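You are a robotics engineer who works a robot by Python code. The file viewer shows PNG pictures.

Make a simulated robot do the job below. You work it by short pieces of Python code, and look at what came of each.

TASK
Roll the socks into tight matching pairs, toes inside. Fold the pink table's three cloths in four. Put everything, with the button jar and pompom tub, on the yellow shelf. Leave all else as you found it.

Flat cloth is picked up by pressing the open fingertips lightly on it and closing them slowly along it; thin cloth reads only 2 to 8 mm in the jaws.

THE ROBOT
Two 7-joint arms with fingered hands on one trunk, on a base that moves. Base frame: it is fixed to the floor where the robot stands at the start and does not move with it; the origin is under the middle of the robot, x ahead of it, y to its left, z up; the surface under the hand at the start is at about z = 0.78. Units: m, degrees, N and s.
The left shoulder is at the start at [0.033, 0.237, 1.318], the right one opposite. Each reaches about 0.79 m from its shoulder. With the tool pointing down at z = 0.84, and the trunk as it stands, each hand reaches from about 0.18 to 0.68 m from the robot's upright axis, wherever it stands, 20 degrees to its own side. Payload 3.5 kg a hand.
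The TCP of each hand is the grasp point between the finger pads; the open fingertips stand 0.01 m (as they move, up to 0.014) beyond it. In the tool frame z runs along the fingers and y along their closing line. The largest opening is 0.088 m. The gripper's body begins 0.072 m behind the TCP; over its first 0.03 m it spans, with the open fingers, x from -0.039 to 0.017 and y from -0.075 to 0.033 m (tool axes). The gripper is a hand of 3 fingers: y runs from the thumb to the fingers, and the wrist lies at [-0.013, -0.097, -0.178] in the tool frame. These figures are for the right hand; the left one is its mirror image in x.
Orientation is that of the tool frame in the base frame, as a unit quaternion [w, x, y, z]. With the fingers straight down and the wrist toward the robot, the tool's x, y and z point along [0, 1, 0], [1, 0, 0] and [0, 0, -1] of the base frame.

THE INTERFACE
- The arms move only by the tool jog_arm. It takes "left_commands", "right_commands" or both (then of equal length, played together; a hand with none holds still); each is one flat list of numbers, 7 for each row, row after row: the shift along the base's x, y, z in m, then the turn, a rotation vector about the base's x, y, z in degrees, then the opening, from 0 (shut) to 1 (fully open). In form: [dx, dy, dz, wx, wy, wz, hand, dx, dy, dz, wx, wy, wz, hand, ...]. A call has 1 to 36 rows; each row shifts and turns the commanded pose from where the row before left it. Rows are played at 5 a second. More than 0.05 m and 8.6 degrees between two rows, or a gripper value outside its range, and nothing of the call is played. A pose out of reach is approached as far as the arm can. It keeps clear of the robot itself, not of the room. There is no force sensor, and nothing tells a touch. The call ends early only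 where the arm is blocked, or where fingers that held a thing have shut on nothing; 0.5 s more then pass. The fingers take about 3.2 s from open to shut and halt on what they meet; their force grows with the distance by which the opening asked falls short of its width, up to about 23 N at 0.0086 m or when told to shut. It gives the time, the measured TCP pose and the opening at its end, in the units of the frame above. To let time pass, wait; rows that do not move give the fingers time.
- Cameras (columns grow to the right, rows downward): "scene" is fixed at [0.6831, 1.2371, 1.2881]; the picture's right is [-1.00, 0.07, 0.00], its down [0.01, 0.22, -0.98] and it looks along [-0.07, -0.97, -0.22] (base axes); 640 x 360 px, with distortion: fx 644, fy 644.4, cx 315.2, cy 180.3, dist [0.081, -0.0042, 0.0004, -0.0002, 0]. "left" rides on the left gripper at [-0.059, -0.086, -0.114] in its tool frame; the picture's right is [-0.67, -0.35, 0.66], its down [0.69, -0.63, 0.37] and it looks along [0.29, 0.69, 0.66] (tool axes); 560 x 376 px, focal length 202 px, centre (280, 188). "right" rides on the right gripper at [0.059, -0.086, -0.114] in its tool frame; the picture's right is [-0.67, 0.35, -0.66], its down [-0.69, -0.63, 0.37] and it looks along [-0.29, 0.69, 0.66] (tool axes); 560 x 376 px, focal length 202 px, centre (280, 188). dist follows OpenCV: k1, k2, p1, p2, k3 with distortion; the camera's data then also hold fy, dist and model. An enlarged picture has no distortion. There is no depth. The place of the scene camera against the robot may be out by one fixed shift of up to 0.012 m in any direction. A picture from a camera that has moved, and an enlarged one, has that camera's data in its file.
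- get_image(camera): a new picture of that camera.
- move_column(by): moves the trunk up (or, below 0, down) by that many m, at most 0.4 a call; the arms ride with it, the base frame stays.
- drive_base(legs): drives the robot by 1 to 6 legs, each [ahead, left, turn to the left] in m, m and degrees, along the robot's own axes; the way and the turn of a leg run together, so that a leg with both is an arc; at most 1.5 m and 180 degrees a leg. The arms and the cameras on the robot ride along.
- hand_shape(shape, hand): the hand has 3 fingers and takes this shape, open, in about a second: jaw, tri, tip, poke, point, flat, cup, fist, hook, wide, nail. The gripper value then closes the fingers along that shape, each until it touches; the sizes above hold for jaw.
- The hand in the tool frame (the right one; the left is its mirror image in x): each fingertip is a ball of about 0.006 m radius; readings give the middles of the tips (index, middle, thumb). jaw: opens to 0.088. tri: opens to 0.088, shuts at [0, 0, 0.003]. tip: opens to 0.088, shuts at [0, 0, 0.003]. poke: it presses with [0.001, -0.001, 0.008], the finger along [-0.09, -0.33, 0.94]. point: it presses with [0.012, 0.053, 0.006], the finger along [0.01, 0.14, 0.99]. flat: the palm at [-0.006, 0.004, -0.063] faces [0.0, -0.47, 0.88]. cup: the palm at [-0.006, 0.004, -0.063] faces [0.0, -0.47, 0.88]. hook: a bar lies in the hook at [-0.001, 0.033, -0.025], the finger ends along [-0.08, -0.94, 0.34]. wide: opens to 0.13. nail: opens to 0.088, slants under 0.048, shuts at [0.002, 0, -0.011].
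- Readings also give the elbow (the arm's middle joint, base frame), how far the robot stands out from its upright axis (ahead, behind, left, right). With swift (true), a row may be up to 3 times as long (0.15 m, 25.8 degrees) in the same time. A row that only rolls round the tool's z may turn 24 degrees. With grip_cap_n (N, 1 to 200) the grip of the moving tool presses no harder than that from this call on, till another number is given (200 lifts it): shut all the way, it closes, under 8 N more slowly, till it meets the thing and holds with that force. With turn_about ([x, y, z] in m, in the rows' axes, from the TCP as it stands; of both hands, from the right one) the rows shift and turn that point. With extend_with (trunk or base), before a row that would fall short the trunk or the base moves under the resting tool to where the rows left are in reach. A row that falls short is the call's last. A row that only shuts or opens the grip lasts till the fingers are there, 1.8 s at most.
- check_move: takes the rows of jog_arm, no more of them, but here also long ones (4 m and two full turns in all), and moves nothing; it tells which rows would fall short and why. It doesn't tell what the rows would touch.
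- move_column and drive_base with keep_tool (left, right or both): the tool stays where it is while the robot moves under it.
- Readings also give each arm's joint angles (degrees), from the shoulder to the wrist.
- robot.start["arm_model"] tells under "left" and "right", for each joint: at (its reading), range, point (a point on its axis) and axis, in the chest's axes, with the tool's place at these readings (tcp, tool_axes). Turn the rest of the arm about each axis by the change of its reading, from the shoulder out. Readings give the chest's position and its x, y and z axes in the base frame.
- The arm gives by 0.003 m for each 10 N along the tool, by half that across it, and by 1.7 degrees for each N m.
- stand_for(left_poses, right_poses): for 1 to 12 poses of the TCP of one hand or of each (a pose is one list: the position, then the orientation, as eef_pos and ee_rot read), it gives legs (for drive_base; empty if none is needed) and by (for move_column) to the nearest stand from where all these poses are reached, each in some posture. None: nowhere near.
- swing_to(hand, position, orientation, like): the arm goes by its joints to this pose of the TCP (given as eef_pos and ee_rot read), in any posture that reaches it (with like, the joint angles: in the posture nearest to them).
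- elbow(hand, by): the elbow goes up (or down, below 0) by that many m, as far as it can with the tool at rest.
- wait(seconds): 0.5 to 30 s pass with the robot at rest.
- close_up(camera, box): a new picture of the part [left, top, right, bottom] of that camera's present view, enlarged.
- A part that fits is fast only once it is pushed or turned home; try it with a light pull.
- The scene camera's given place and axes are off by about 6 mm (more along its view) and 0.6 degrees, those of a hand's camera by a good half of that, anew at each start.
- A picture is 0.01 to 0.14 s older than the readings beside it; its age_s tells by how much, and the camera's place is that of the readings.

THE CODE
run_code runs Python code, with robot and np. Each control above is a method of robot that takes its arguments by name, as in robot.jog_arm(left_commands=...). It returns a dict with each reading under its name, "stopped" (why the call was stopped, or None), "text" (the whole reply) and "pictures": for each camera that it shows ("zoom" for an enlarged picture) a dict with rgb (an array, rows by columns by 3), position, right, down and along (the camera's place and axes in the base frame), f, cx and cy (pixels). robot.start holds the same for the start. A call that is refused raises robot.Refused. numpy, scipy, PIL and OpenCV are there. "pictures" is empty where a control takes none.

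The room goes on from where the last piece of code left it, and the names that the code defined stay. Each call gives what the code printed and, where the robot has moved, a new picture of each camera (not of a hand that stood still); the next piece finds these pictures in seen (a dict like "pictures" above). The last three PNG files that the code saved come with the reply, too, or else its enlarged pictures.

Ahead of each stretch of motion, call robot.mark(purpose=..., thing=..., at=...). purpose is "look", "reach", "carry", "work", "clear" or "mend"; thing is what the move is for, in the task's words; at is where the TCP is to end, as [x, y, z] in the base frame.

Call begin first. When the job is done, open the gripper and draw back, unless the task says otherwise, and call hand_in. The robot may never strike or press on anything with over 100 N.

Request:
begin()

```text
The code runs in /workdir/runs/start0.
time_s: 0.0
left_eef_pos: [0.5391, 0.0393, 1.1303]
left_ee_rot: [-0.001, 0.707, 0.707, -0.001]
left_finger_gap: 0.0875
left_shape: jaw
left_fingertips: [[-0.0051, 0.0491, 0.0022], [0.009, 0.0505, 0.0029], [0.0003, -0.0492, 0.0008]]
left_joint angles: [62.6, 23.4, -42.0, 92.7, 70.4, -118.5, 96.8]
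left_elbow: [0.308, 0.285, 1.203]
right_eef_pos: [0.3809, -0.3807, 1.0364]
right_ee_rot: [-0.001, 0.707, 0.707, 0.0]
right_finger_gap: 0.0875
right_shape: jaw
right_fingertips: [[0.0049, 0.0493, 0.002], [-0.0091, 0.05, 0.0035], [-0.0004, -0.0499, 0.0014]]
right_joint angles: [-3.6, 53.7, 6.2, 125.2, 71.4, -91.3, 51.2]
right_elbow: [0.024, -0.485, 1.131]
trunk travel left (down, up): [-0.381, 0.073]
robot x, y, heading: [-0.0005, 0.0008, 0.2]
stands out: [0.6, 0.23, 0.35, 0.56]
chest position: [-0.0229, -0.0016, 1.3073]
chest axes: [[0.9998, 0.0, -0.0174], [0.0, 1.0, 0.0012], [0.0174, -0.0012, 0.9998]]
at 0 s; pictures: scene, right, left
```

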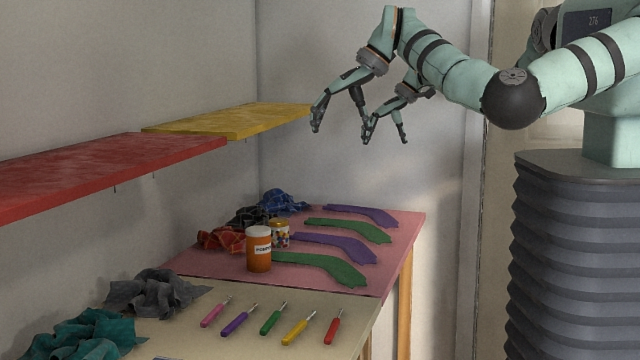

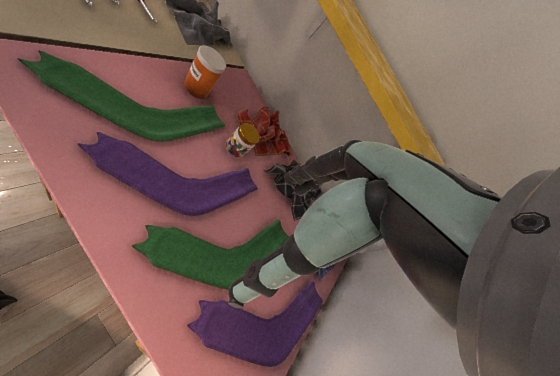

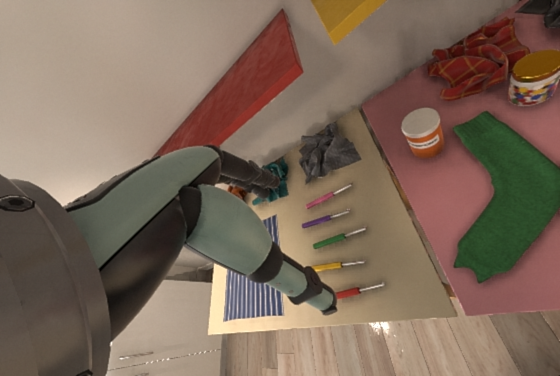

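```python
import numpy as np, cv2, json
from PIL import Image
print(robot.start.keys())
for k,v in robot.start.items():
    if k not in ('pictures','text'):
        print(k, v)
for c,p in robot.start['pictures'].items():
    print(c,{k:v for k,v in p.items() if k!='rgb'})
r=robot.close_up(camera='scene',box=[150,170,440,320])
print({k:v for k,v in r['pictures']['zoom'].items() if k!='rgb'}, r['pictures']['zoom']['rgb'].shape)
r=robot.close_up(camera='scene',box=[180,180,330,280])
r=robot.close_up(camera='scene',box=[120,80,330,180])
```

```text
dict_keys(['stopped', 'text', 'time_s', 'left_eef_pos', 'left_ee_rot', 'left_finger_gap', 'left_shape', 'left_fingertips', 'left_joint angles', 'left_elbow', 'right_eef_pos', 'right_ee_rot', 'right_finger_gap', 'right_shape', 'right_fingertips', 'right_joint angles', 'right_elbow', 'trunk travel left (down, up)', 'robot x, y, heading', 'stands out', 'chest position', 'chest axes', 'pictures', 'arm_model'])
stopped None
time_s 0.0
left_eef_pos [0.5391, 0.0393, 1.1303]
left_ee_rot [-0.001, 0.707, 0.707, -0.001]
left_finger_gap 0.0875
left_shape jaw
left_fingertips [[-0.0051, 0.0491, 0.0022], [0.009, 0.0505, 0.0029], [0.0003, -0.0492, 0.0008]]
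left_joint angles [62.6, 23.4, -42.0, 92.7, 70.4, -118.5, 96.8]
left_elbow [0.308, 0.285, 1.203]
right_eef_pos [0.3809, -0.3807, 1.0364]
right_ee_rot [-0.001, 0.707, 0.707, 0.0]
right_finger_gap 0.0875
right_shape jaw
right_fingertips [[0.0049, 0.0493, 0.002], [-0.0091, 0.05, 0.0035], [-0.0004, -0.0499, 0.0014]]
right_joint angles [-3.6, 53.7, 6.2, 125.2, 71.4, -91.3, 51.2]
right_elbow [0.024, -0.485, 1.131]
trunk travel left (down, up) [-0.381, 0.073]
robot x, y, heading [-0.0005, 0.0008, 0.2]
stands out [0.6, 0.23, 0.35, 0.56]
chest position [-0.0229, -0.0016, 1.3073]
chest axes [[0.9998, 0.0, -0.0174], [0.0, 1.0, 0.0012], [0.0174, -0.0012, 0.9998]]
arm_model {'left': {'at': [62.58, 23.38, -41.96, 92.7, 70.42, -118.5, 96.79], 'range': [[-66.0, 170.0], [-23.0, 147.0], [-147.0, 147.0], [2.0, 144.0], [-164.0, 164.0], [-164.0, 164.0], [-172.0, 172.0]], 'point': [[0.0376, 0.1746, 0.001], [0.0553, 0.2388, 0.0112], [0.1351, 0.2603, -0.0253], [0.333, 0.2867, -0.0989], [0.3922, 0.2165, -0.0713], [0.4629, 0.0552, 0.0109], [0.4968, 0.0551, -0.0325]], 'axis': [[0.0005, -0.9557, -0.2944], [0.4589, -0.2613, 0.8492], [-0.8832, -0.2377, 0.4042], [-0.2353, -0.5209, -0.8205], [-0.3635, 0.8301, -0.4228], [-0.9855, 0.1018, -0.1357], [-0.6158, 0.0018, 0.7879]], 'slides': [False, False, False, False, False, False, False], 'tcp': [0.5629, 0.0421, -0.1652], 'tool_axes': [[-0.0002, 1.0, -0.0025], [0.9999, 0.0003, 0.0177], [0.0177, -0.0025, -0.9998]]}, 'right': {'at': [-3.6, 53.68, 6.15, 125.17, 71.41, -91.33, 51.18], 'range': [[-66.0, 170.0], [-23.0, 147.0], [-147.0, 147.0], [2.0, 144.0], [-164.0, 164.0], [-164.0, 164.0], [-172.0, 172.0]], 'point': [[0.0376, -0.1714, 0.0014], [0.0363, -0.2388, 0.0015], [0.0319, -0.3116, -0.0518], [0.0502, -0.4839, -0.1753], [0.1427, -0.4679, -0.1555], [0.3066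, -0.3907, -0.085], [0.3404, -0.3907, -0.1283]], 'axis': [[-0.0006, -0.955, 0.2967], [-0.9981, 0.0187, 0.0582], [-0.0495, -0.806, -0.5898], [-0.0713, -0.5862, 0.807], [0.8429, 0.3972, 0.363], [0.8397, -0.5426, 0.022], [0.6158, -0.0008, -0.7879]], 'slides': [False, False, False, False, False, False, False], 'tcp': [0.4066, -0.3782, -0.2611], 'tool_axes': [[-0.0002, 1.0, -0.0011], [0.9998, 0.0002, 0.0177], [0.0177, -0.0011, -0.9998]]}}
scene {'position': array([0.6831, 1.2371, 1.2881]), 'right': array([-0.9976,  0.0687,  0.    ]), 'down': array([ 0.0149,  0.2168, -0.9761]), 'along': array([-0.067 , -0.9738, -0.2173]), 'f': 644.0, 'cx': 315.2, 'cy': 180.3, 'fy': 644.4, 'dist': array([ 0.081 , -0.0042,  0.0004, -0.0002,  0.    ]), 'model': 'radial', 'age_s': 0.133}
right {'position': array([ 0.2956, -0.3214,  1.1498]), 'right': array([ 0.3498, -0.6701,  0.6547]), 'down': array([-0.6298, -0.6856, -0.3651]), 'along': array([ 0.6935, -0.2846, -0.6619]), 'f': 202.2, 'cx': 280.0, 'cy': 188.0, 'age_s': 0.132}
left {'position': array([ 0.4531, -0.0196,  1.2437]), 'right': array([-0.3491, -0.6707, -0.6545]), 'down': array([-0.6305,  0.6847, -0.3654]), 'along': array([ 0.6933,  0.2851, -0.6619]), 'f': 202.2, 'cx': 280.0, 'cy': 188.0, 'age_s': 0.105}
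{'position': array([0.6831, 1.2371, 1.2881]), 'right': array([-0.9976,  0.0687,  0.    ]), 'down': array([ 0.0149,  0.2168, -0.9761]), 'along': array([-0.067 , -0.9738, -0.2173]), 'f': 1427.4, 'cx': 364.1, 'cy': 36.4, 'age_s': 0.133} (358, 640, 3)
at 0 s; pictures: 002_zoom.png, 003_zoom.png, 004_zoom.png
```

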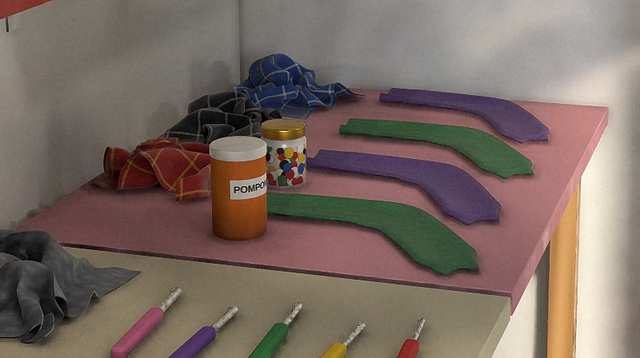

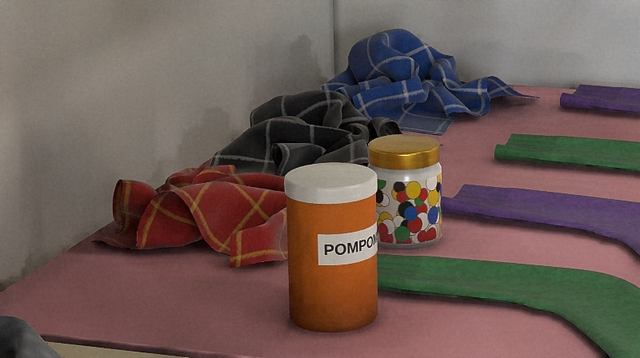

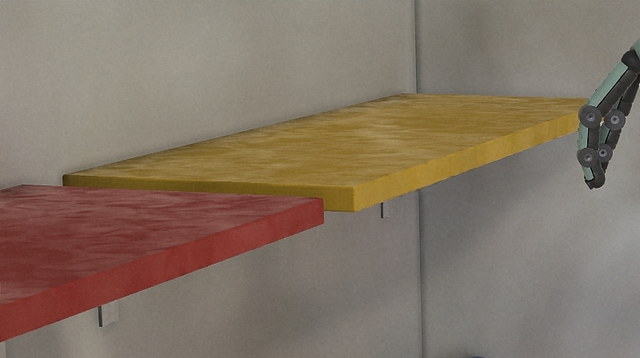

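```python
from scipy.spatial.transform import Rotation as Rot
def ray(p,u,v):
    if 'dist' in p and p.get('dist') is not None:
        K=np.array([[p['f'],0,p['cx']],[0,p.get('fy',p['f']),p['cy']],[0,0,1]])
        x,y=cv2.undistortPoints(np.array([[[u,v]]],float),K,np.array(p['dist'],float))[0,0]
    else:
        x=(u-p['cx'])/p['f']; y=(v-p['cy'])/p['f']
    d=np.array(p['along'])+x*np.array(p['right'])+y*np.array(p['down'])
    return np.array(p['position'],float), d/np.linalg.norm(d)
def onz(p,u,v,z=0.78):
    o,d=ray(p,u,v); return o+d*(z-o[2])/d[2]
def proj(p,X):
    X=np.atleast_2d(np.array(X,float))-np.array(p['position'])
    c=np.stack([X@np.array(p['right']),X@np.array(p['down']),X@np.array(p['along'])],-1)
    x=c[:,0]/c[:,2]; y=c[:,1]/c[:,2]
    if 'dist' in p and p.get('dist') is not None:
        k1,k2,p1,p2,k3=p['dist']; r2=x*x+y*y; s=1+k1*r2+k2*r2**2+k3*r2**3
        x,y=x*s+2*p1*x*y+p2*(r2+2*x*x), y*s+p1*(r2+2*y*y)+2*p2*x*y
    u=p['f']*x+p['cx']; v=p.get('fy',p['f'])*y+p['cy']
    u[c[:,2]<=0.005]=-1e4
    return np.stack([u,v],-1)
def tri(*obs):
    A=np.zeros((3,3)); b=np.zeros(3); rs=[]
    for p,u,v in obs:
        o,d=ray(p,u,v); M=np.eye(3)-np.outer(d,d); A+=M; b+=M@o; rs.append((o,M))
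    X=np.linalg.solve(A,b)
    return X,[round(float(np.linalg.norm(M@(X-o))),4) for o,M in rs]
def ortho(p,xr,yr,z=0.78,res=0.001,grid=0.05,name=None):
    # top view: up = +x, left = +y
    xs=np.arange(xr[1],xr[0],-res); ys=np.arange(yr[1],yr[0],-res)
    Y,X=np.meshgrid(ys,xs)
    uv=proj(p,np.stack([X.ravel(),Y.ravel(),np.full(X.size,z)],-1)).astype(np.float32)
    im=cv2.remap(np.ascontiguousarray(p['rgb']),uv[:,0].reshape(X.shape),uv[:,1].reshape(X.shape),cv2.INTER_CUBIC)
    if grid:
        ov=im.copy()
        for x in np.arange(np.ceil(xr[0]/grid)*grid,xr[1],grid):
            r=int(round((xr[1]-x)/res)); cv2.line(ov,(0,r),(im.shape[1],r),(255,255,255),1)
        for y in np.arange(np.ceil(yr[0]/grid)*grid,yr[1],grid):
            c=int(round((yr[1]-y)/res)); cv2.line(ov,(c,0),(c,im.shape[0]),(255,255,255),1)
        im=cv2.addWeighted(ov,0.3,im,0.7,0)
        for x in np.arange(np.ceil(xr[0]/grid)*grid,xr[1],grid):
            r=int(round((xr[1]-x)/res)); cv2.putText(im,'%.2f'%x,(2,r-2),0,0.4,(255,255,0),1)
        for y in np.arange(np.ceil(yr[0]/grid)*grid,yr[1],grid):
            c=int(round((yr[1]-y)/res)); cv2.putText(im,'%.2f'%y,(c+2,12),0,0.4,(0,255,255),1)
    if name: Image.fromarray(im).save(name)
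    return im
S0=robot.start['pictures']
zr=robot.close_up(camera='right',box=[0,0,376,376])['pictures']['zoom']
zl=robot.close_up(camera='left',box=[280,0,560,376])['pictures']['zoom']
print(zr['rgb'].shape, zl['rgb'].shape)
ortho(zr,(0.2,1.0),(-0.85,0.15),name='o_r.png')
ortho(S0['left'],(0.2,1.0),(-0.5,0.5),name='o_l.png')
ortho(S0['scene'],(0.2,1.0),(-0.85,0.3),name='o_s.png')
```

```text
(376, 560, 3) (376, 560, 3)
at 0 s; pictures: o_r.png, o_l.png, o_s.png
```

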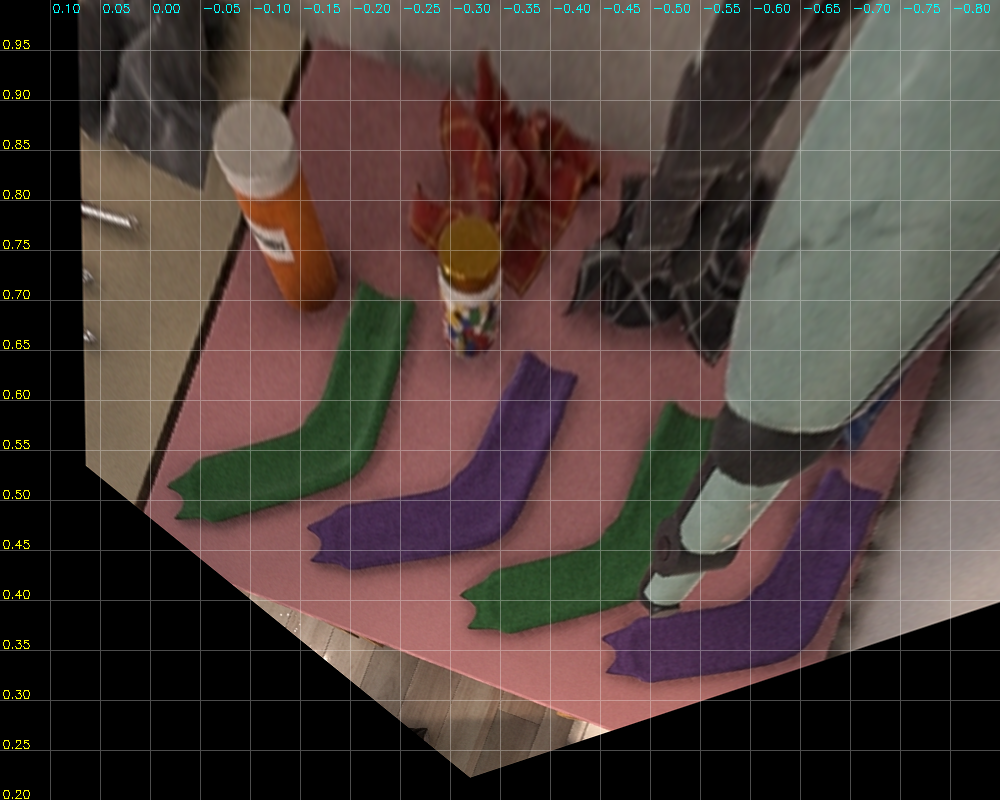

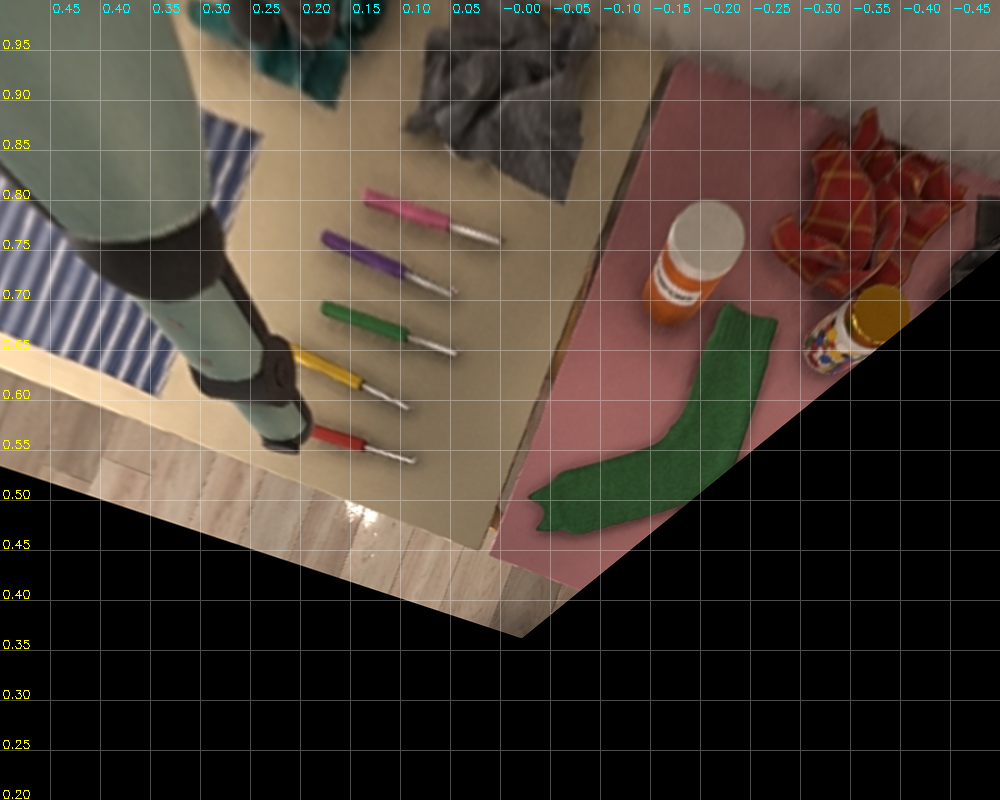

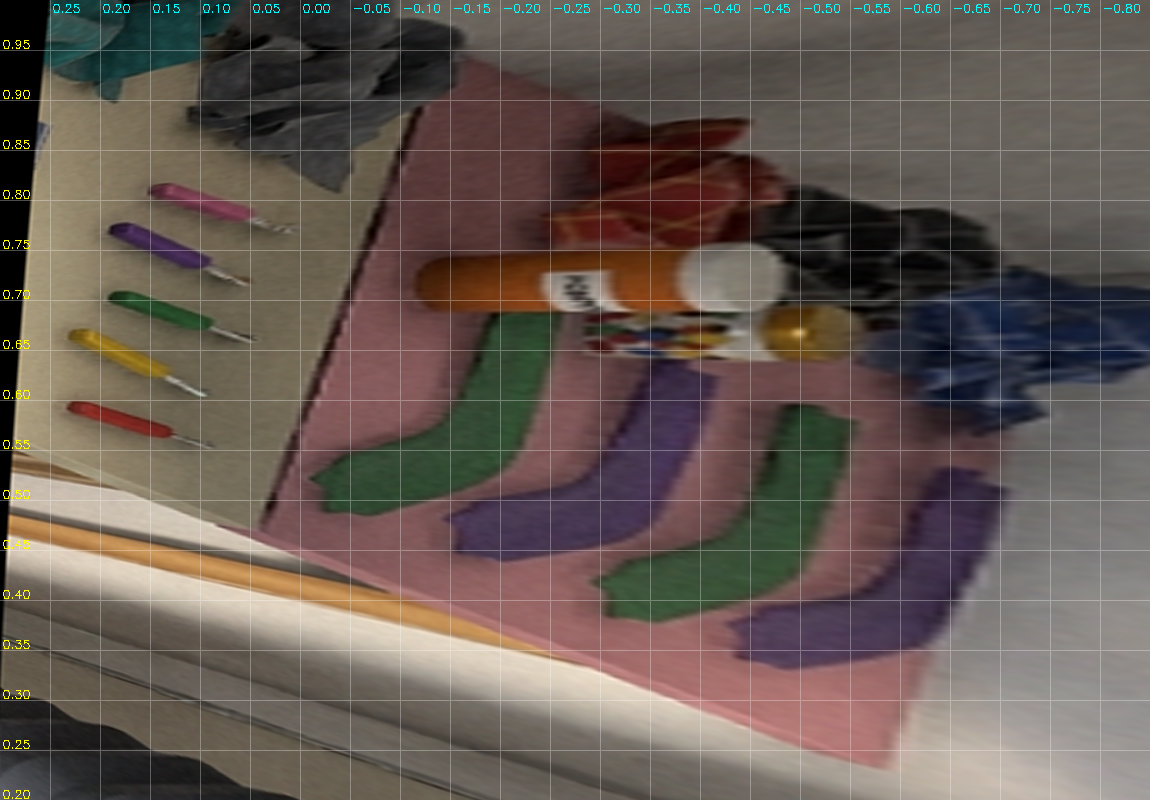

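```python
def zoom(cam,box):
    return robot.close_up(camera=cam,box=box)['pictures']['zoom']
def save(p,name,s=1):
    im=p['rgb'] if isinstance(p,dict) else p
    if s!=1: im=cv2.resize(im,None,fx=s,fy=s,interpolation=cv2.INTER_CUBIC)
    Image.fromarray(im).save(name)
z1=zoom('right',[0,20,300,220]); z2=zoom('left',[340,0,560,320]); z3=zoom('right',[100,180,380,376])
save(z1,'a.png',2); save(z2,'b.png',2); save(z3,'c.png',2)
```

```text
at 0 s; pictures: a.png, b.png, c.png
```

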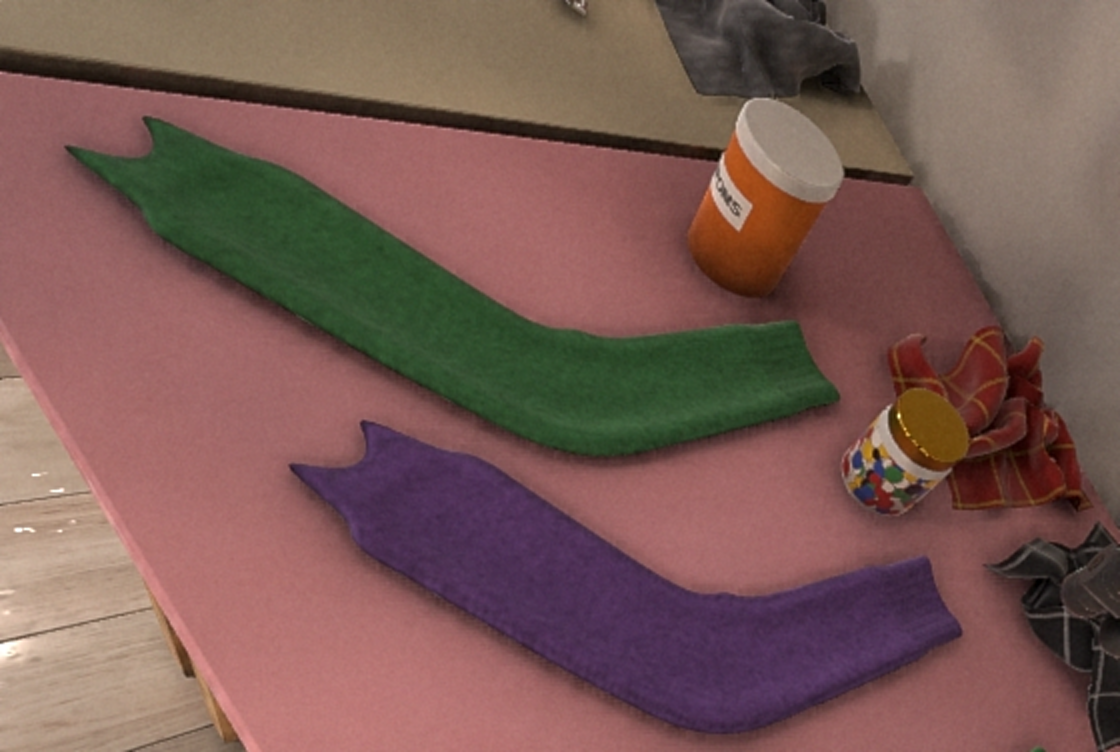

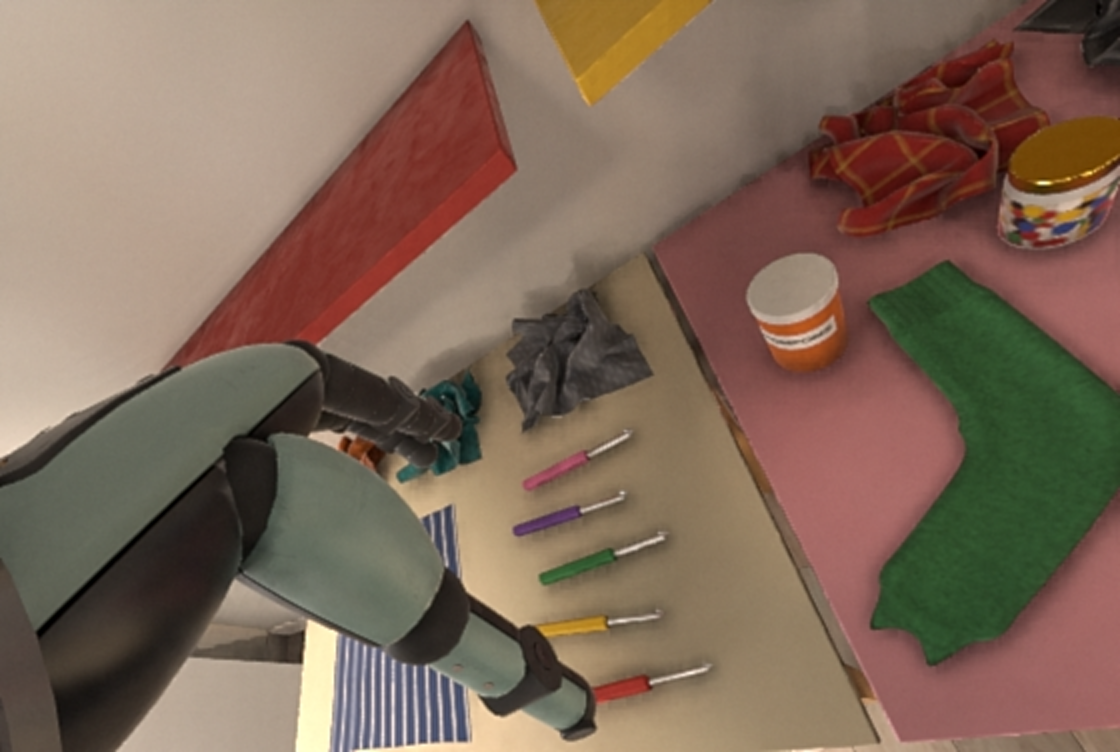

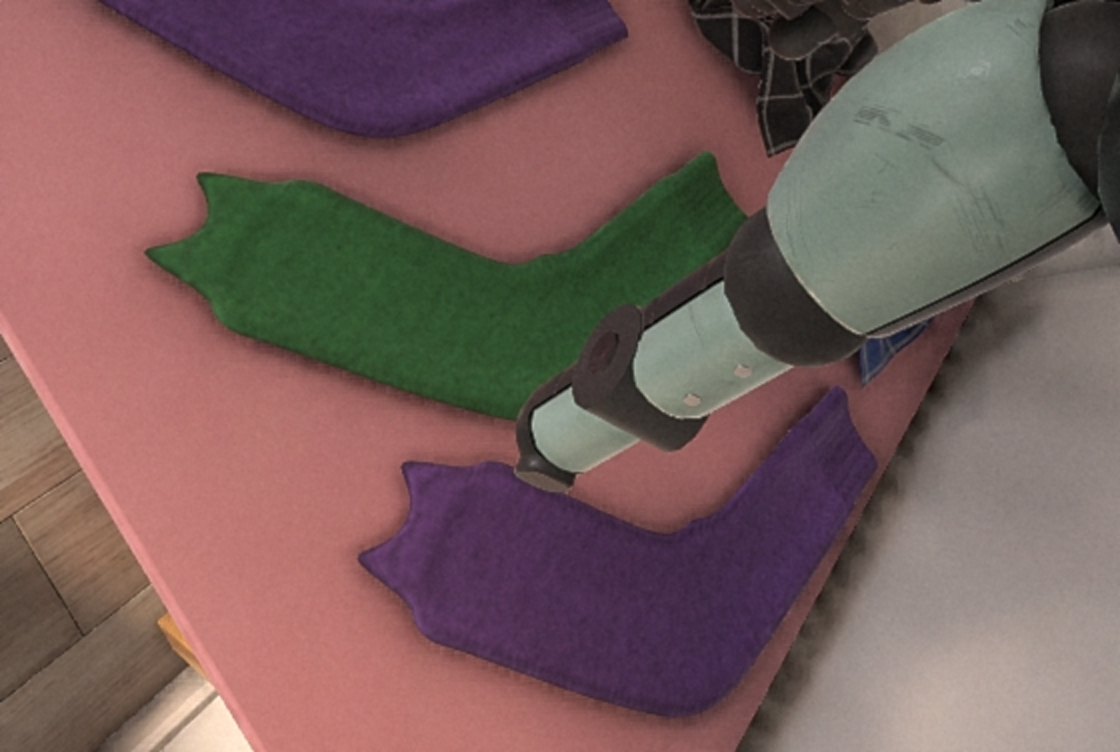

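```python
zs1=zoom('scene',[150,170,440,320]); zs2=zoom('scene',[180,180,330,280]); zs3=zoom('scene',[120,80,330,180])
def h(p,u,v): return (p,u/2,v/2)
np.set_printoptions(precision=4,suppress=True)
print('toe a',tri(h(z1,146,117),h(z2,871,627)), tri(h(z1,146,117),h(z2,871,627),(zs1,479,269)))
print('toe b',tri(h(z1,66,147),h(z2,930,665)), tri(h(z1,66,147),h(z2,930,665),(zs1,446,275)))
print('cuff a',tri(h(z1,797,322),h(z2,869,302)))
print('cuff b',tri(h(z1,839,399),h(z2,948,261)))
print('table back-left',tri(h(z1,912,185),h(z2,654,248)))
print('table front-left',tri(h(z2,900,740),(zs1,511,296)))
print('tub top',tri(h(z1,789,141),h(z2,793,286),(zs2,331,175)))
print('jar top',tri(h(z1,931,426),h(z2,1067,150),(zs2,404,144)))
print('shelf front-left top',tri(h(z2,577,78),(zs3,353,187)))
print('shelf front-left bottom',tri(h(z2,591,104),(zs3,354,211)))
print('red shelf front-right top',tri(h(z2,503,147),(zs3,324,198)))
print('red shelf back-right top',tri(h(z2,468,21),(zs3,22,185)))
for z in (0.775,0.78,0.785):
    print(z,'fr corner',onz(zs1,607,107,z),'fl',onz(zs1,511,296,z))
```

```text
toe a (array([ 0.5033, -0.029 ,  0.7944]), [0.0022, 0.0022]) (array([ 0.4994, -0.0252,  0.7852]), [0.0098, 0.0042, 0.0132])
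toe b (array([ 0.4713, -0.0371,  0.796 ]), [0.0024, 0.0024]) (array([ 0.4903, -0.0308,  0.7731]), [0.0114, 0.0211, 0.0274])
cuff a (array([ 0.6865, -0.2172,  0.8034]), [0.0049, 0.0049])
cuff b (array([ 0.6702, -0.2682,  0.8005]), [0.0032, 0.0032])
table back-left (array([ 0.9186, -0.1727,  0.7986]), [0.0017, 0.0017])
table front-left (array([0.4536, 0.0099, 0.7652]), [0.0084, 0.0084])
tub top (array([ 0.7088, -0.1647,  0.8699]), [0.0093, 0.0117, 0.008])
jar top (array([ 0.6623, -0.3253,  0.8431]), [0.0072, 0.0107, 0.0071])
shelf front-left top (array([ 0.7576, -0.1316,  1.0908]), [0.0019, 0.0019])
shelf front-left bottom (array([ 0.7572, -0.1311,  1.0736]), [0.0014, 0.0014])
red shelf front-right top (array([ 0.7743, -0.0797,  1.0915]), [0.0022, 0.0022])
red shelf back-right top (array([ 0.9895, -0.1613,  1.0915]), [0.0031, 0.0031])
0.775 fr corner [ 0.2271 -0.601   0.775 ] fl [0.4661 0.032  0.775 ]
0.78 fr corner [ 0.2315 -0.5831  0.78  ] fl [0.4682 0.0437 0.78  ]
0.785 fr corner [ 0.236  -0.5652  0.785 ] fl [0.4704 0.0555 0.785 ]
at 0 s; pictures: 010_zoom.png, 011_zoom.png, 012_zoom.png
```

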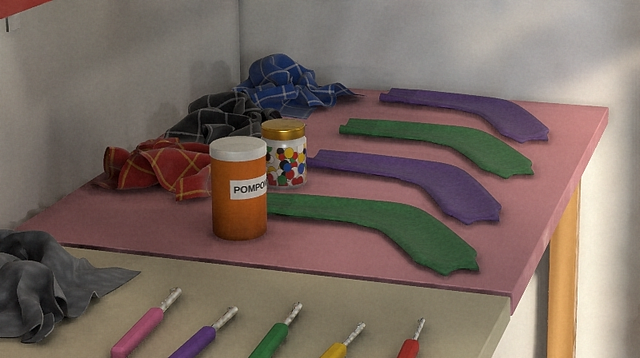

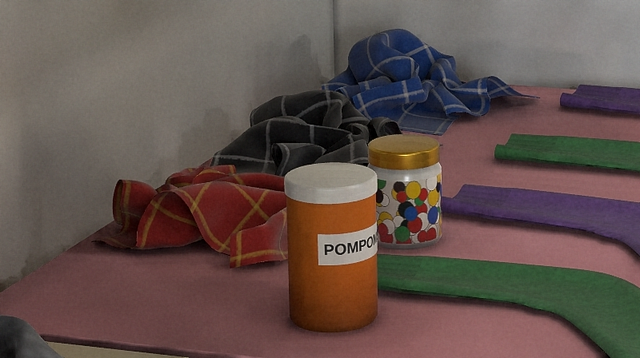

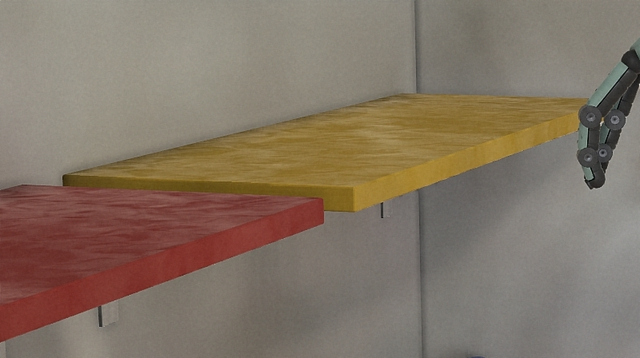

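```python
a=zoom('scene',[290,0,470,160]); b=zoom('scene',[280,190,400,260]); c=zoom('scene',[380,0,640,360])
save(a,'a.png',2); save(b,'b.png',2); save(c,'c.png',2)
```

```text
at 0 s; pictures: a.png, b.png, c.png
```

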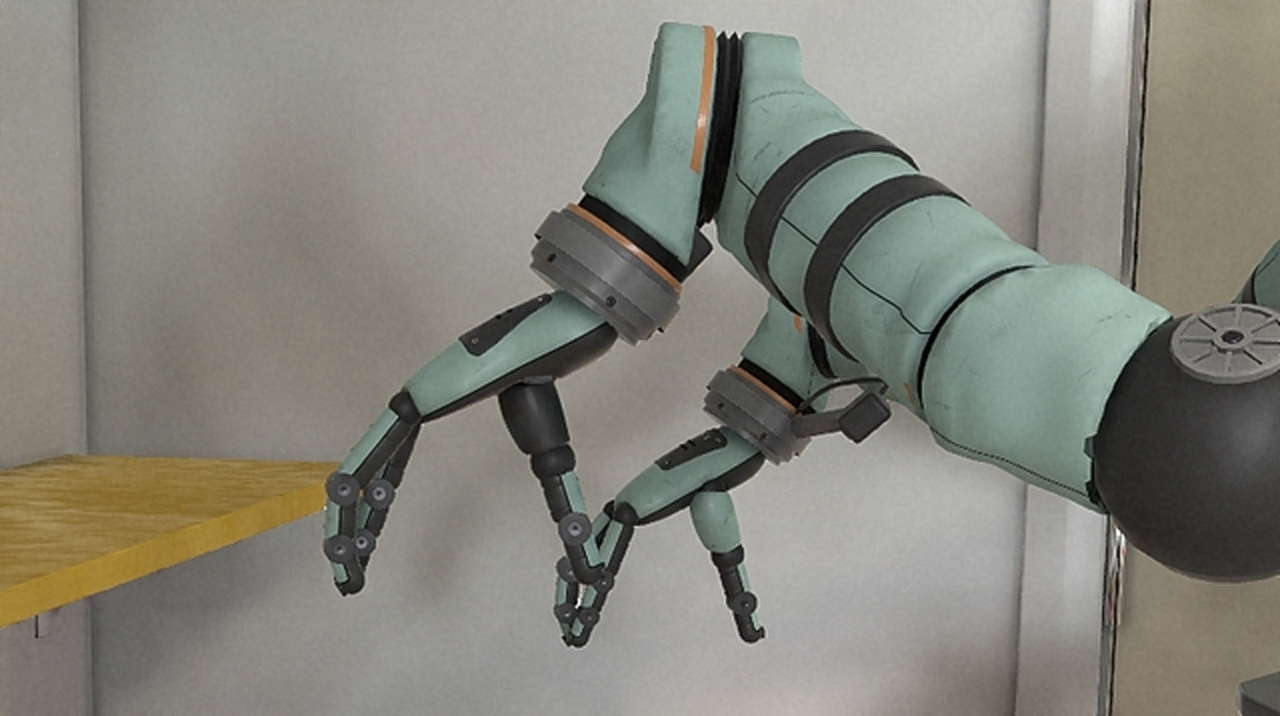

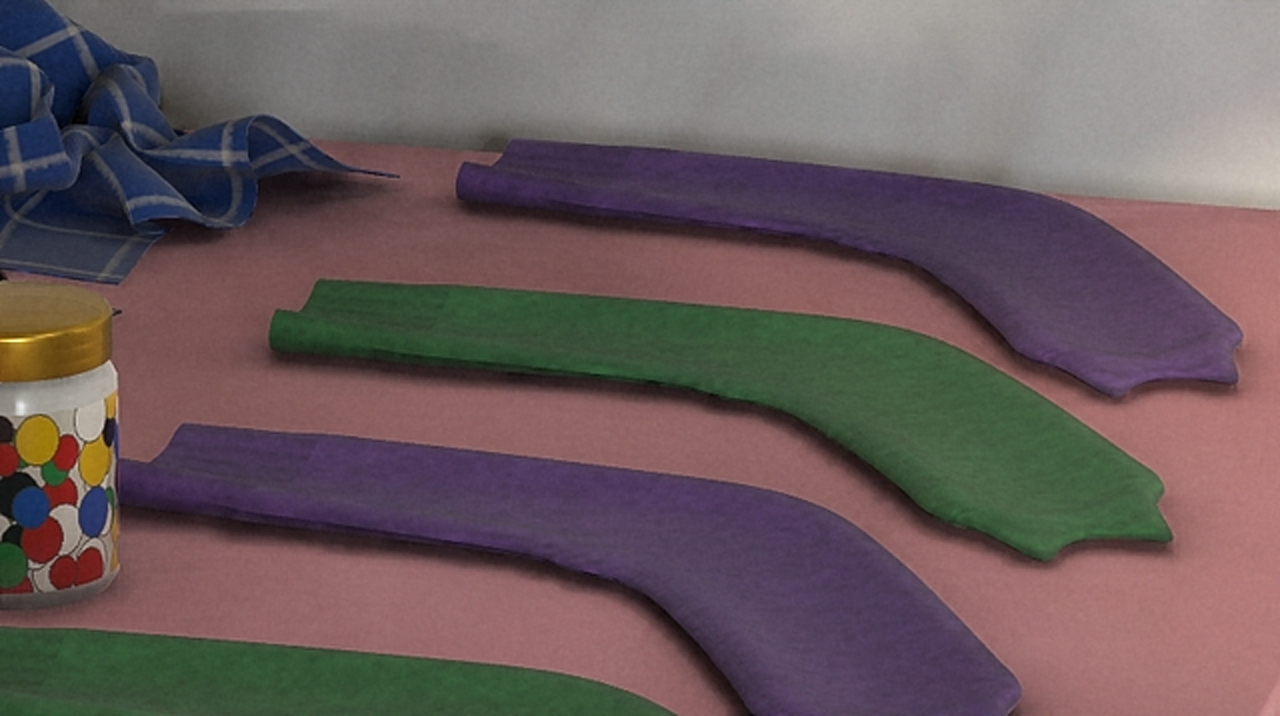

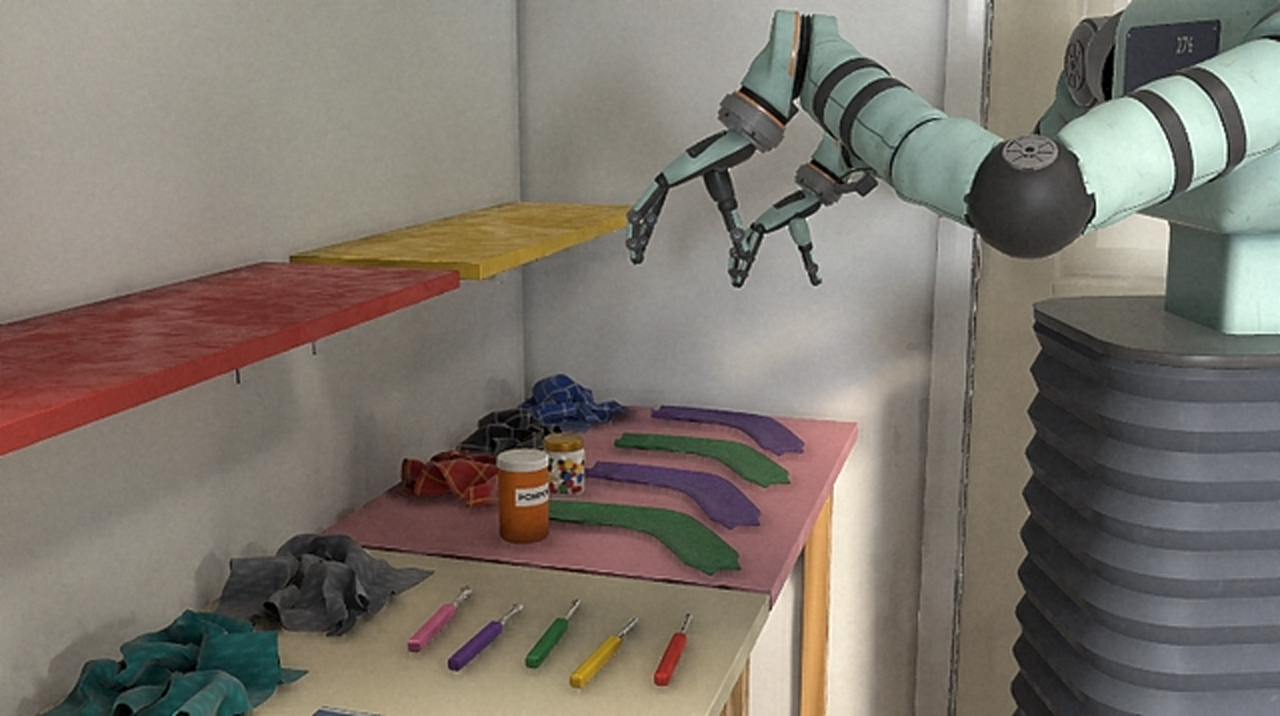

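```python
def Rq(q): return Rot.from_quat([q[1],q[2],q[3],q[0]]).as_matrix()
def qR(R):
    x,y,z,w=Rot.from_matrix(R).as_quat(); return [float(w),float(x),float(y),float(z)]
st=robot.start
def tips(r,hand):
    return np.array(r[hand+'_eef_pos'])+np.array(r[hand+'_fingertips'])@Rq(r[hand+'_ee_rot']).T
for hd in ('left','right'):
    print(hd,proj(a,tips(st,hd))*2)
    print(proj(S0[hd],tips(st,hd)))
print(proj(z2,tips(st,'left'))*2, proj(z3,tips(st,'right'))*2)
# room corner, shelf
print('shelf back right',onz(zs3,404,94,1.091),'back left',onz(zs3,63,174,1.091),'front',onz(zs3,590,99,1.091))
th=np.radians(-20.3); U=np.array([np.cos(th),np.sin(th),0]); V=np.array([-np.sin(th),np.cos(th),0])
def uv(X): X=np.array(X); return np.stack([X@U,X@V,X[...,2]],-1)
for X in [onz(zs3,404,94,1.091),onz(zs3,63,174,1.091),onz(zs3,590,99,1.091),onz(zs3,353,187,1.091)]: print(uv(X))
o,d=ray(zs3,419,200)
for uu in (0.96,0.97,0.98,0.99): print(uu, uv(o+d*(uu-o@U)/(d@U)))
for px in [(80,480),(250,745),(990,300),(740,745),(850,520)]:
    print(px,uv(onz(z3,px[0]/2,px[1]/2,0.785)))
print(uv(onz(z1,912/2,185/2,0.785)),uv(onz(z2,654/2,248/2,0.785)),uv(onz(z2,900/2,740/2,0.785)))
a2=zoom('scene',[300,100,420,160]); save(a2,'a.png',2)
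for hd in ('left','right'):
    print(hd,proj(a2,tips(st,hd))*2)
```

```text
left [[377.8499 553.8538]
 [377.1465 560.0848]
 [613.5085 549.4295]]
[[271.8363 181.4106]
 [262.0323 191.1552]
 [317.9081 289.2159]]
right [[599.2626 620.5591]
 [594.2528 619.4293]
 [770.6672 616.0055]]
[[288.6666 182.1942]
 [297.5655 192.6579]
 [240.8817 292.1706]]
[[442.8141 426.3139]
 [419.7733 449.2152]
 [551.0897 679.6724]] [[746.6521   8.3242]
 [780.7952  48.4714]
 [563.3109 430.2812]]
shelf back right [ 0.7373 -0.7627  1.091 ] back left [ 0.9673 -0.1975  1.091 ] front [ 0.5541 -0.7006  1.091 ]
[ 0.9562 -0.4595  1.091 ]
[0.9757 0.1503 1.091 ]
[ 0.7627 -0.4648  1.091 ]
[0.7502 0.1512 1.091 ]
0.96 [ 0.96   -0.5047  0.9767]
0.97 [ 0.97   -0.5301  0.9725]
0.98 [ 0.98   -0.5555  0.9683]
0.99 [ 0.99   -0.5809  0.9642]
(80, 480) [ 0.4113 -0.2277  0.785 ]
(250, 745) [ 0.4122 -0.3346  0.785 ]
(990, 300) [ 0.9317 -0.5315  0.785 ]
(740, 745) [ 0.5546 -0.5119  0.785 ]
(850, 520) [ 0.6823 -0.5083  0.785 ]
[0.9452 0.1713 0.785 ] [0.934  0.1578 0.785 ] [0.4145 0.164  0.785 ]
left [[230.9339 293.5771]
 [229.2677 308.3358]
 [789.1145 283.0977]]
right [[ 755.3716  451.5752]
 [ 743.5055  448.8992]
 [1161.3603  440.7895]]
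at 0 s; pictures: a.png
```

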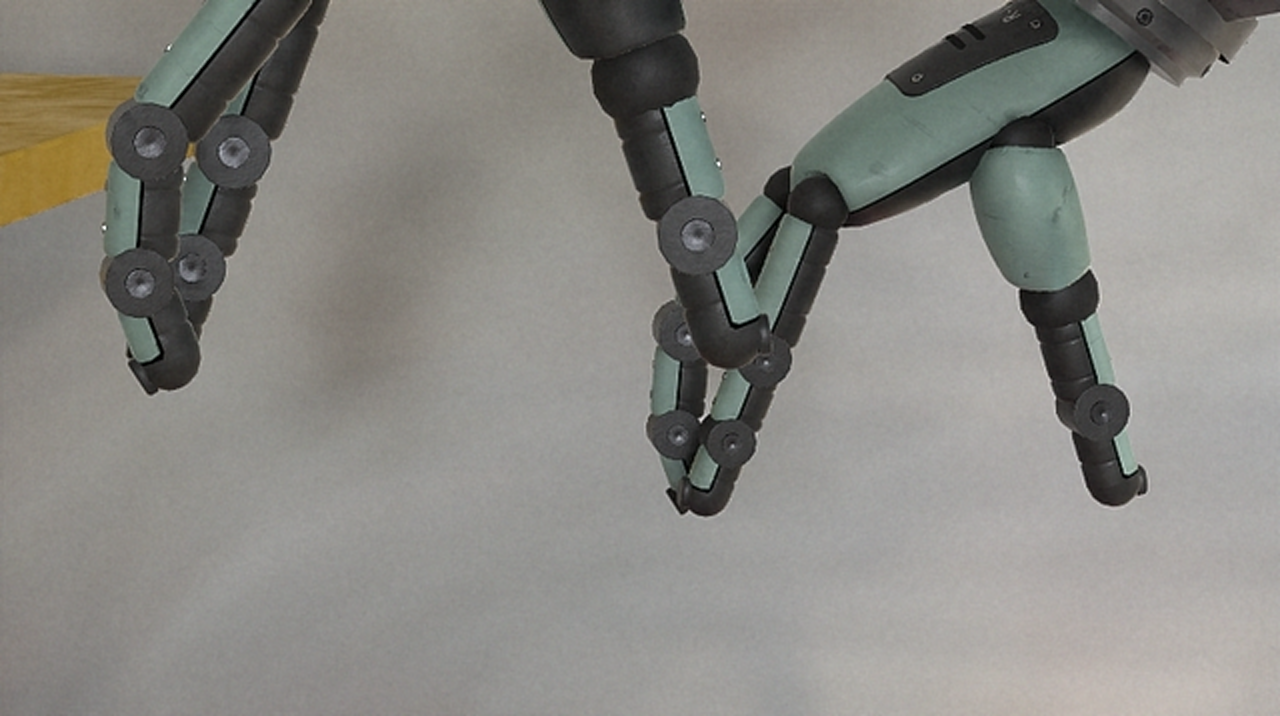

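```python
from scipy.optimize import least_squares
CAL={c:np.zeros(6) for c in ('scene','left','right')}
def corr(p,cam,par=None):
    par=CAL[cam] if par is None else par
    R=np.stack([p['right'],p['down'],p['along']],1)
    u_,_,vt=np.linalg.svd(R); R=u_@vt
    q=dict(p); q['position']=np.array(p['position'])+R@par[:3]
    R2=R@Rot.from_rotvec(par[3:]).as_matrix()
    q['right'],q['down'],q['along']=R2[:,0],R2[:,1],R2[:,2]
    return q
OBS=[]  # (cam,pic,u,v,pointname,sigma_px)
KNOWN={}; ZFIX={}
def ob(name,cam,p,u,v,s=1.0): OBS.append((cam,{k:x for k,x in p.items() if k!='rgb'},u,v,name,s))
tl=tips(st,'left'); tr=tips(st,'right')
KNOWN.update(lth=tl[2],lmid=tl[1],rth=tr[2],rind=tr[0])
ob('lth','scene',a2,727/2,333/2,3); ob('lmid','scene',a2,169/2,358/2,3); ob('rth','scene',a2,1111/2,478/2,3); ob('rind','scene',a2,704/2,490/2,3)
ob('lth','left',z2,570/2,706/2,4); ob('rth','right',z3,546/2,452/2,4)
def o2(name,cam,p,u,v,s=1.0): ob(name,cam,p,u/2,v/2,s)
o2('toea','right',z1,146,117); o2('toea','left',z2,871,627); ob('toea','scene',zs1,446,275,1.5)
o2('toeb','right',z1,66,147); o2('toeb','left',z2,930,665); ob('toeb','scene',zs1,479,269,1.5)
o2('cuffa','right',z1,797,322,2); o2('cuffa','left',z2,869,302,2)
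o2('cuffb','right',z1,839,399,2); o2('cuffb','left',z2,948,261,2)
o2('tbl','right',z1,912,185); o2('tbl','left',z2,654,248)
o2('tfl','left',z2,900,740); ob('tfl','scene',zs1,512,293,1.5)
o2('tub','right',z1,789,141); o2('tub','left',z2,793,286); ob('tub','scene',zs2,331,175,2)
o2('jar','right',z1,931,426); o2('jar','left',z2,1067,150,1.5); ob('jar','scene',zs2,404,144,2)
o2('sflt','left',z2,577,78); ob('sflt','scene',zs3,353,187)
o2('sflb','left',z2,591,104); ob('sflb','scene',zs3,354,211)
o2('rfr','left',z2,503,147); ob('rfr','scene',zs3,324,198)
o2('rbr','left',z2,468,21); ob('rbr','scene',zs3,22,185,2)
o2('p1a','right',z1,362,422); o2('p1a','scene',b,872,800,1) if False else None
o2('g2a','right',z3,198,174); o2('g2a','scene',b,1049,559,2)
o2('g2b','right',z3,146,253); o2('g2b','scene',b,1172,540,2)
o2('p2a','right',z3,403,463); o2('p2a','scene',b,1120,397,2)
o2('p2b','right',z3,359,558); o2('p2b','scene',b,1236,381,2)
o2('greyc','right',z1,697,93); o2('greyc','left',z2,652,374); ob('greyc','scene',zs1,141,271)
o2('redc','right',z1,953,507); o2('redc','left',z2,1047,116,3)
def bundle(verbose=True):
    names=sorted({o[4] for o in OBS if o[4] not in KNOWN})
    names=[n for n in names if sum(o[4]==n for o in OBS)>=2]
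    obs=[o for o in OBS if o[4] in KNOWN or o[4] in names]
    X0=[tri(*[(corr(o[1],o[0]),o[2],o[3]) for o in obs if o[4]==n])[0] for n in names]
    cams=['scene','left','right']
    x0=np.concatenate([CAL[c] for c in cams]+X0)
    sig={'scene':[0.007,0.007,0.01]+[np.radians(0.4)]*3,'left':[0.0025]*3+[np.radians(0.25)]*3}; sig['right']=sig['left']
    def f(x):
        r=[]
        for o in obs:
            i=cams.index(o[0]); X=KNOWN[o[4]] if o[4] in KNOWN else x[18+3*names.index(o[4]):][:3]
            r+=list((proj(corr(o[1],o[0],x[6*i:6*i+6]),X)[0]-[o[2],o[3]])/o[5])
        for i,c in enumerate(cams): r+=list(x[6*i:6*i+6]/sig[c])
        return np.array(r)
    s=least_squares(f,x0,loss='soft_l1',x_scale=0.003)
    for i,c in enumerate(cams): CAL[c]=s.x[6*i:6*i+6].copy()
    P={n:s.x[18+3*i:21+3*i] for i,n in enumerate(names)}
    if verbose:
        for c in cams: print(c,CAL[c][:3]*1000,np.degrees(CAL[c][3:]))
        for n in names: print(n,P[n],uv(P[n]),[np.round(s.fun[2*i:2*i+2],1).tolist() for i,o in enumerate(obs) if o[4]==n])
        for n in KNOWN: print(n,[np.round(s.fun[2*i:2*i+2],1).tolist() for i,o in enumerate(obs) if o[4]==n])
    return P
P=bundle()
```

```text
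scene [ 7.6647 -4.9177  4.2912] [0.2125 0.1183 0.4016]
left [-2.5934 -1.3279  6.7656] [ 0.09   -0.1468 -0.0659]
right [ 0.6673 -0.482   1.7335] [-0.3582 -0.191  -0.0496]
cuffa [ 0.699  -0.2179  0.7922] [0.7312 0.0381 0.7922] [[-0.7, 0.2], [-0.2, -1.2]]
cuffb [ 0.682  -0.2696  0.7884] [ 0.7332 -0.0163  0.7884] [[-0.4, 0.1], [-0.1, -0.5]]
g2a [ 0.4028 -0.3119  0.7833] [ 0.486  -0.1527  0.7833] [[-0.3, 0.2], [-0.5, -0.1]]
g2b [ 0.3701 -0.3198  0.7845] [ 0.4581 -0.1716  0.7845] [[0.0, -0.0], [0.0, 0.0]]
greyc [ 0.7981 -0.0604  0.7844] [0.7695 0.2202 0.7844] [[-0.2, -0.2], [0.9, -0.2], [-0.2, 0.0]]
jar [ 0.6572 -0.3219  0.851 ] [ 0.728  -0.0739  0.851 ] [[-0.2, -0.2], [0.2, -0.5], [-0.1, 0.2]]
p2a [ 0.3601 -0.4519  0.7821] [ 0.4945 -0.2989  0.7821] [[-0.4, 0.3], [-1.0, -0.2]]
p2b [ 0.3265 -0.4566  0.784 ] [ 0.4646 -0.315   0.784 ] [[0.1, -0.1], [0.2, 0.0]]
rbr [ 0.9735 -0.1519  1.1014] [0.9657 0.1953 1.1014] [[-0.5, -0.4], [0.1, 0.6]]
redc [ 0.7006 -0.3725  0.7793] [ 0.7863 -0.1063  0.7793] [[0.3, -0.1], [0.3, 6.1]]
rfr [ 0.7612 -0.0731  1.1013] [0.7393 0.1955 1.1013] [[0.3, 0.3], [-0.1, -0.3]]
sflb [ 0.7441 -0.1208  1.0848] [0.7398 0.1449 1.0848] [[0.1, 0.1], [-0.0, -0.1]]
sflt [ 0.7443 -0.1212  1.1014] [0.7401 0.1446 1.1014] [[0.1, 0.1], [-0.0, -0.1]]
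tbl [ 0.9363 -0.172   0.7856] [0.9378 0.1636 0.7856] [[0.2, -0.0], [0.1, 0.3]]
tfl [0.4536 0.0131 0.78  ] [0.4209 0.1696 0.78  ] [[-0.0, -0.1], [0.1, -0.0]]
toea [ 0.5099 -0.0249  0.7845] [0.4869 0.1536 0.7845] [[0.1, -0.0], [-0.0, 0.2], [0.0, -0.0]]
toeb [ 0.4774 -0.0331  0.7862] [0.4592 0.1345 0.7862] [[-0.0, 0.1], [-0.1, 0.1], [0.0, -0.1]]
tub [ 0.7035 -0.1632  0.8776] [0.7165 0.091  0.8776] [[0.4, 0.5], [-2.6, 0.2], [1.0, -0.2]]
lth [[0.4, -0.4], [-0.2, -0.6]]
lmid [[-0.2, 0.4]]
rth [[0.6, 0.2], [1.7, -2.4]]
rind [[0.6, 0.5]]
at 0 s; pictures: none, as the robot has not moved
```

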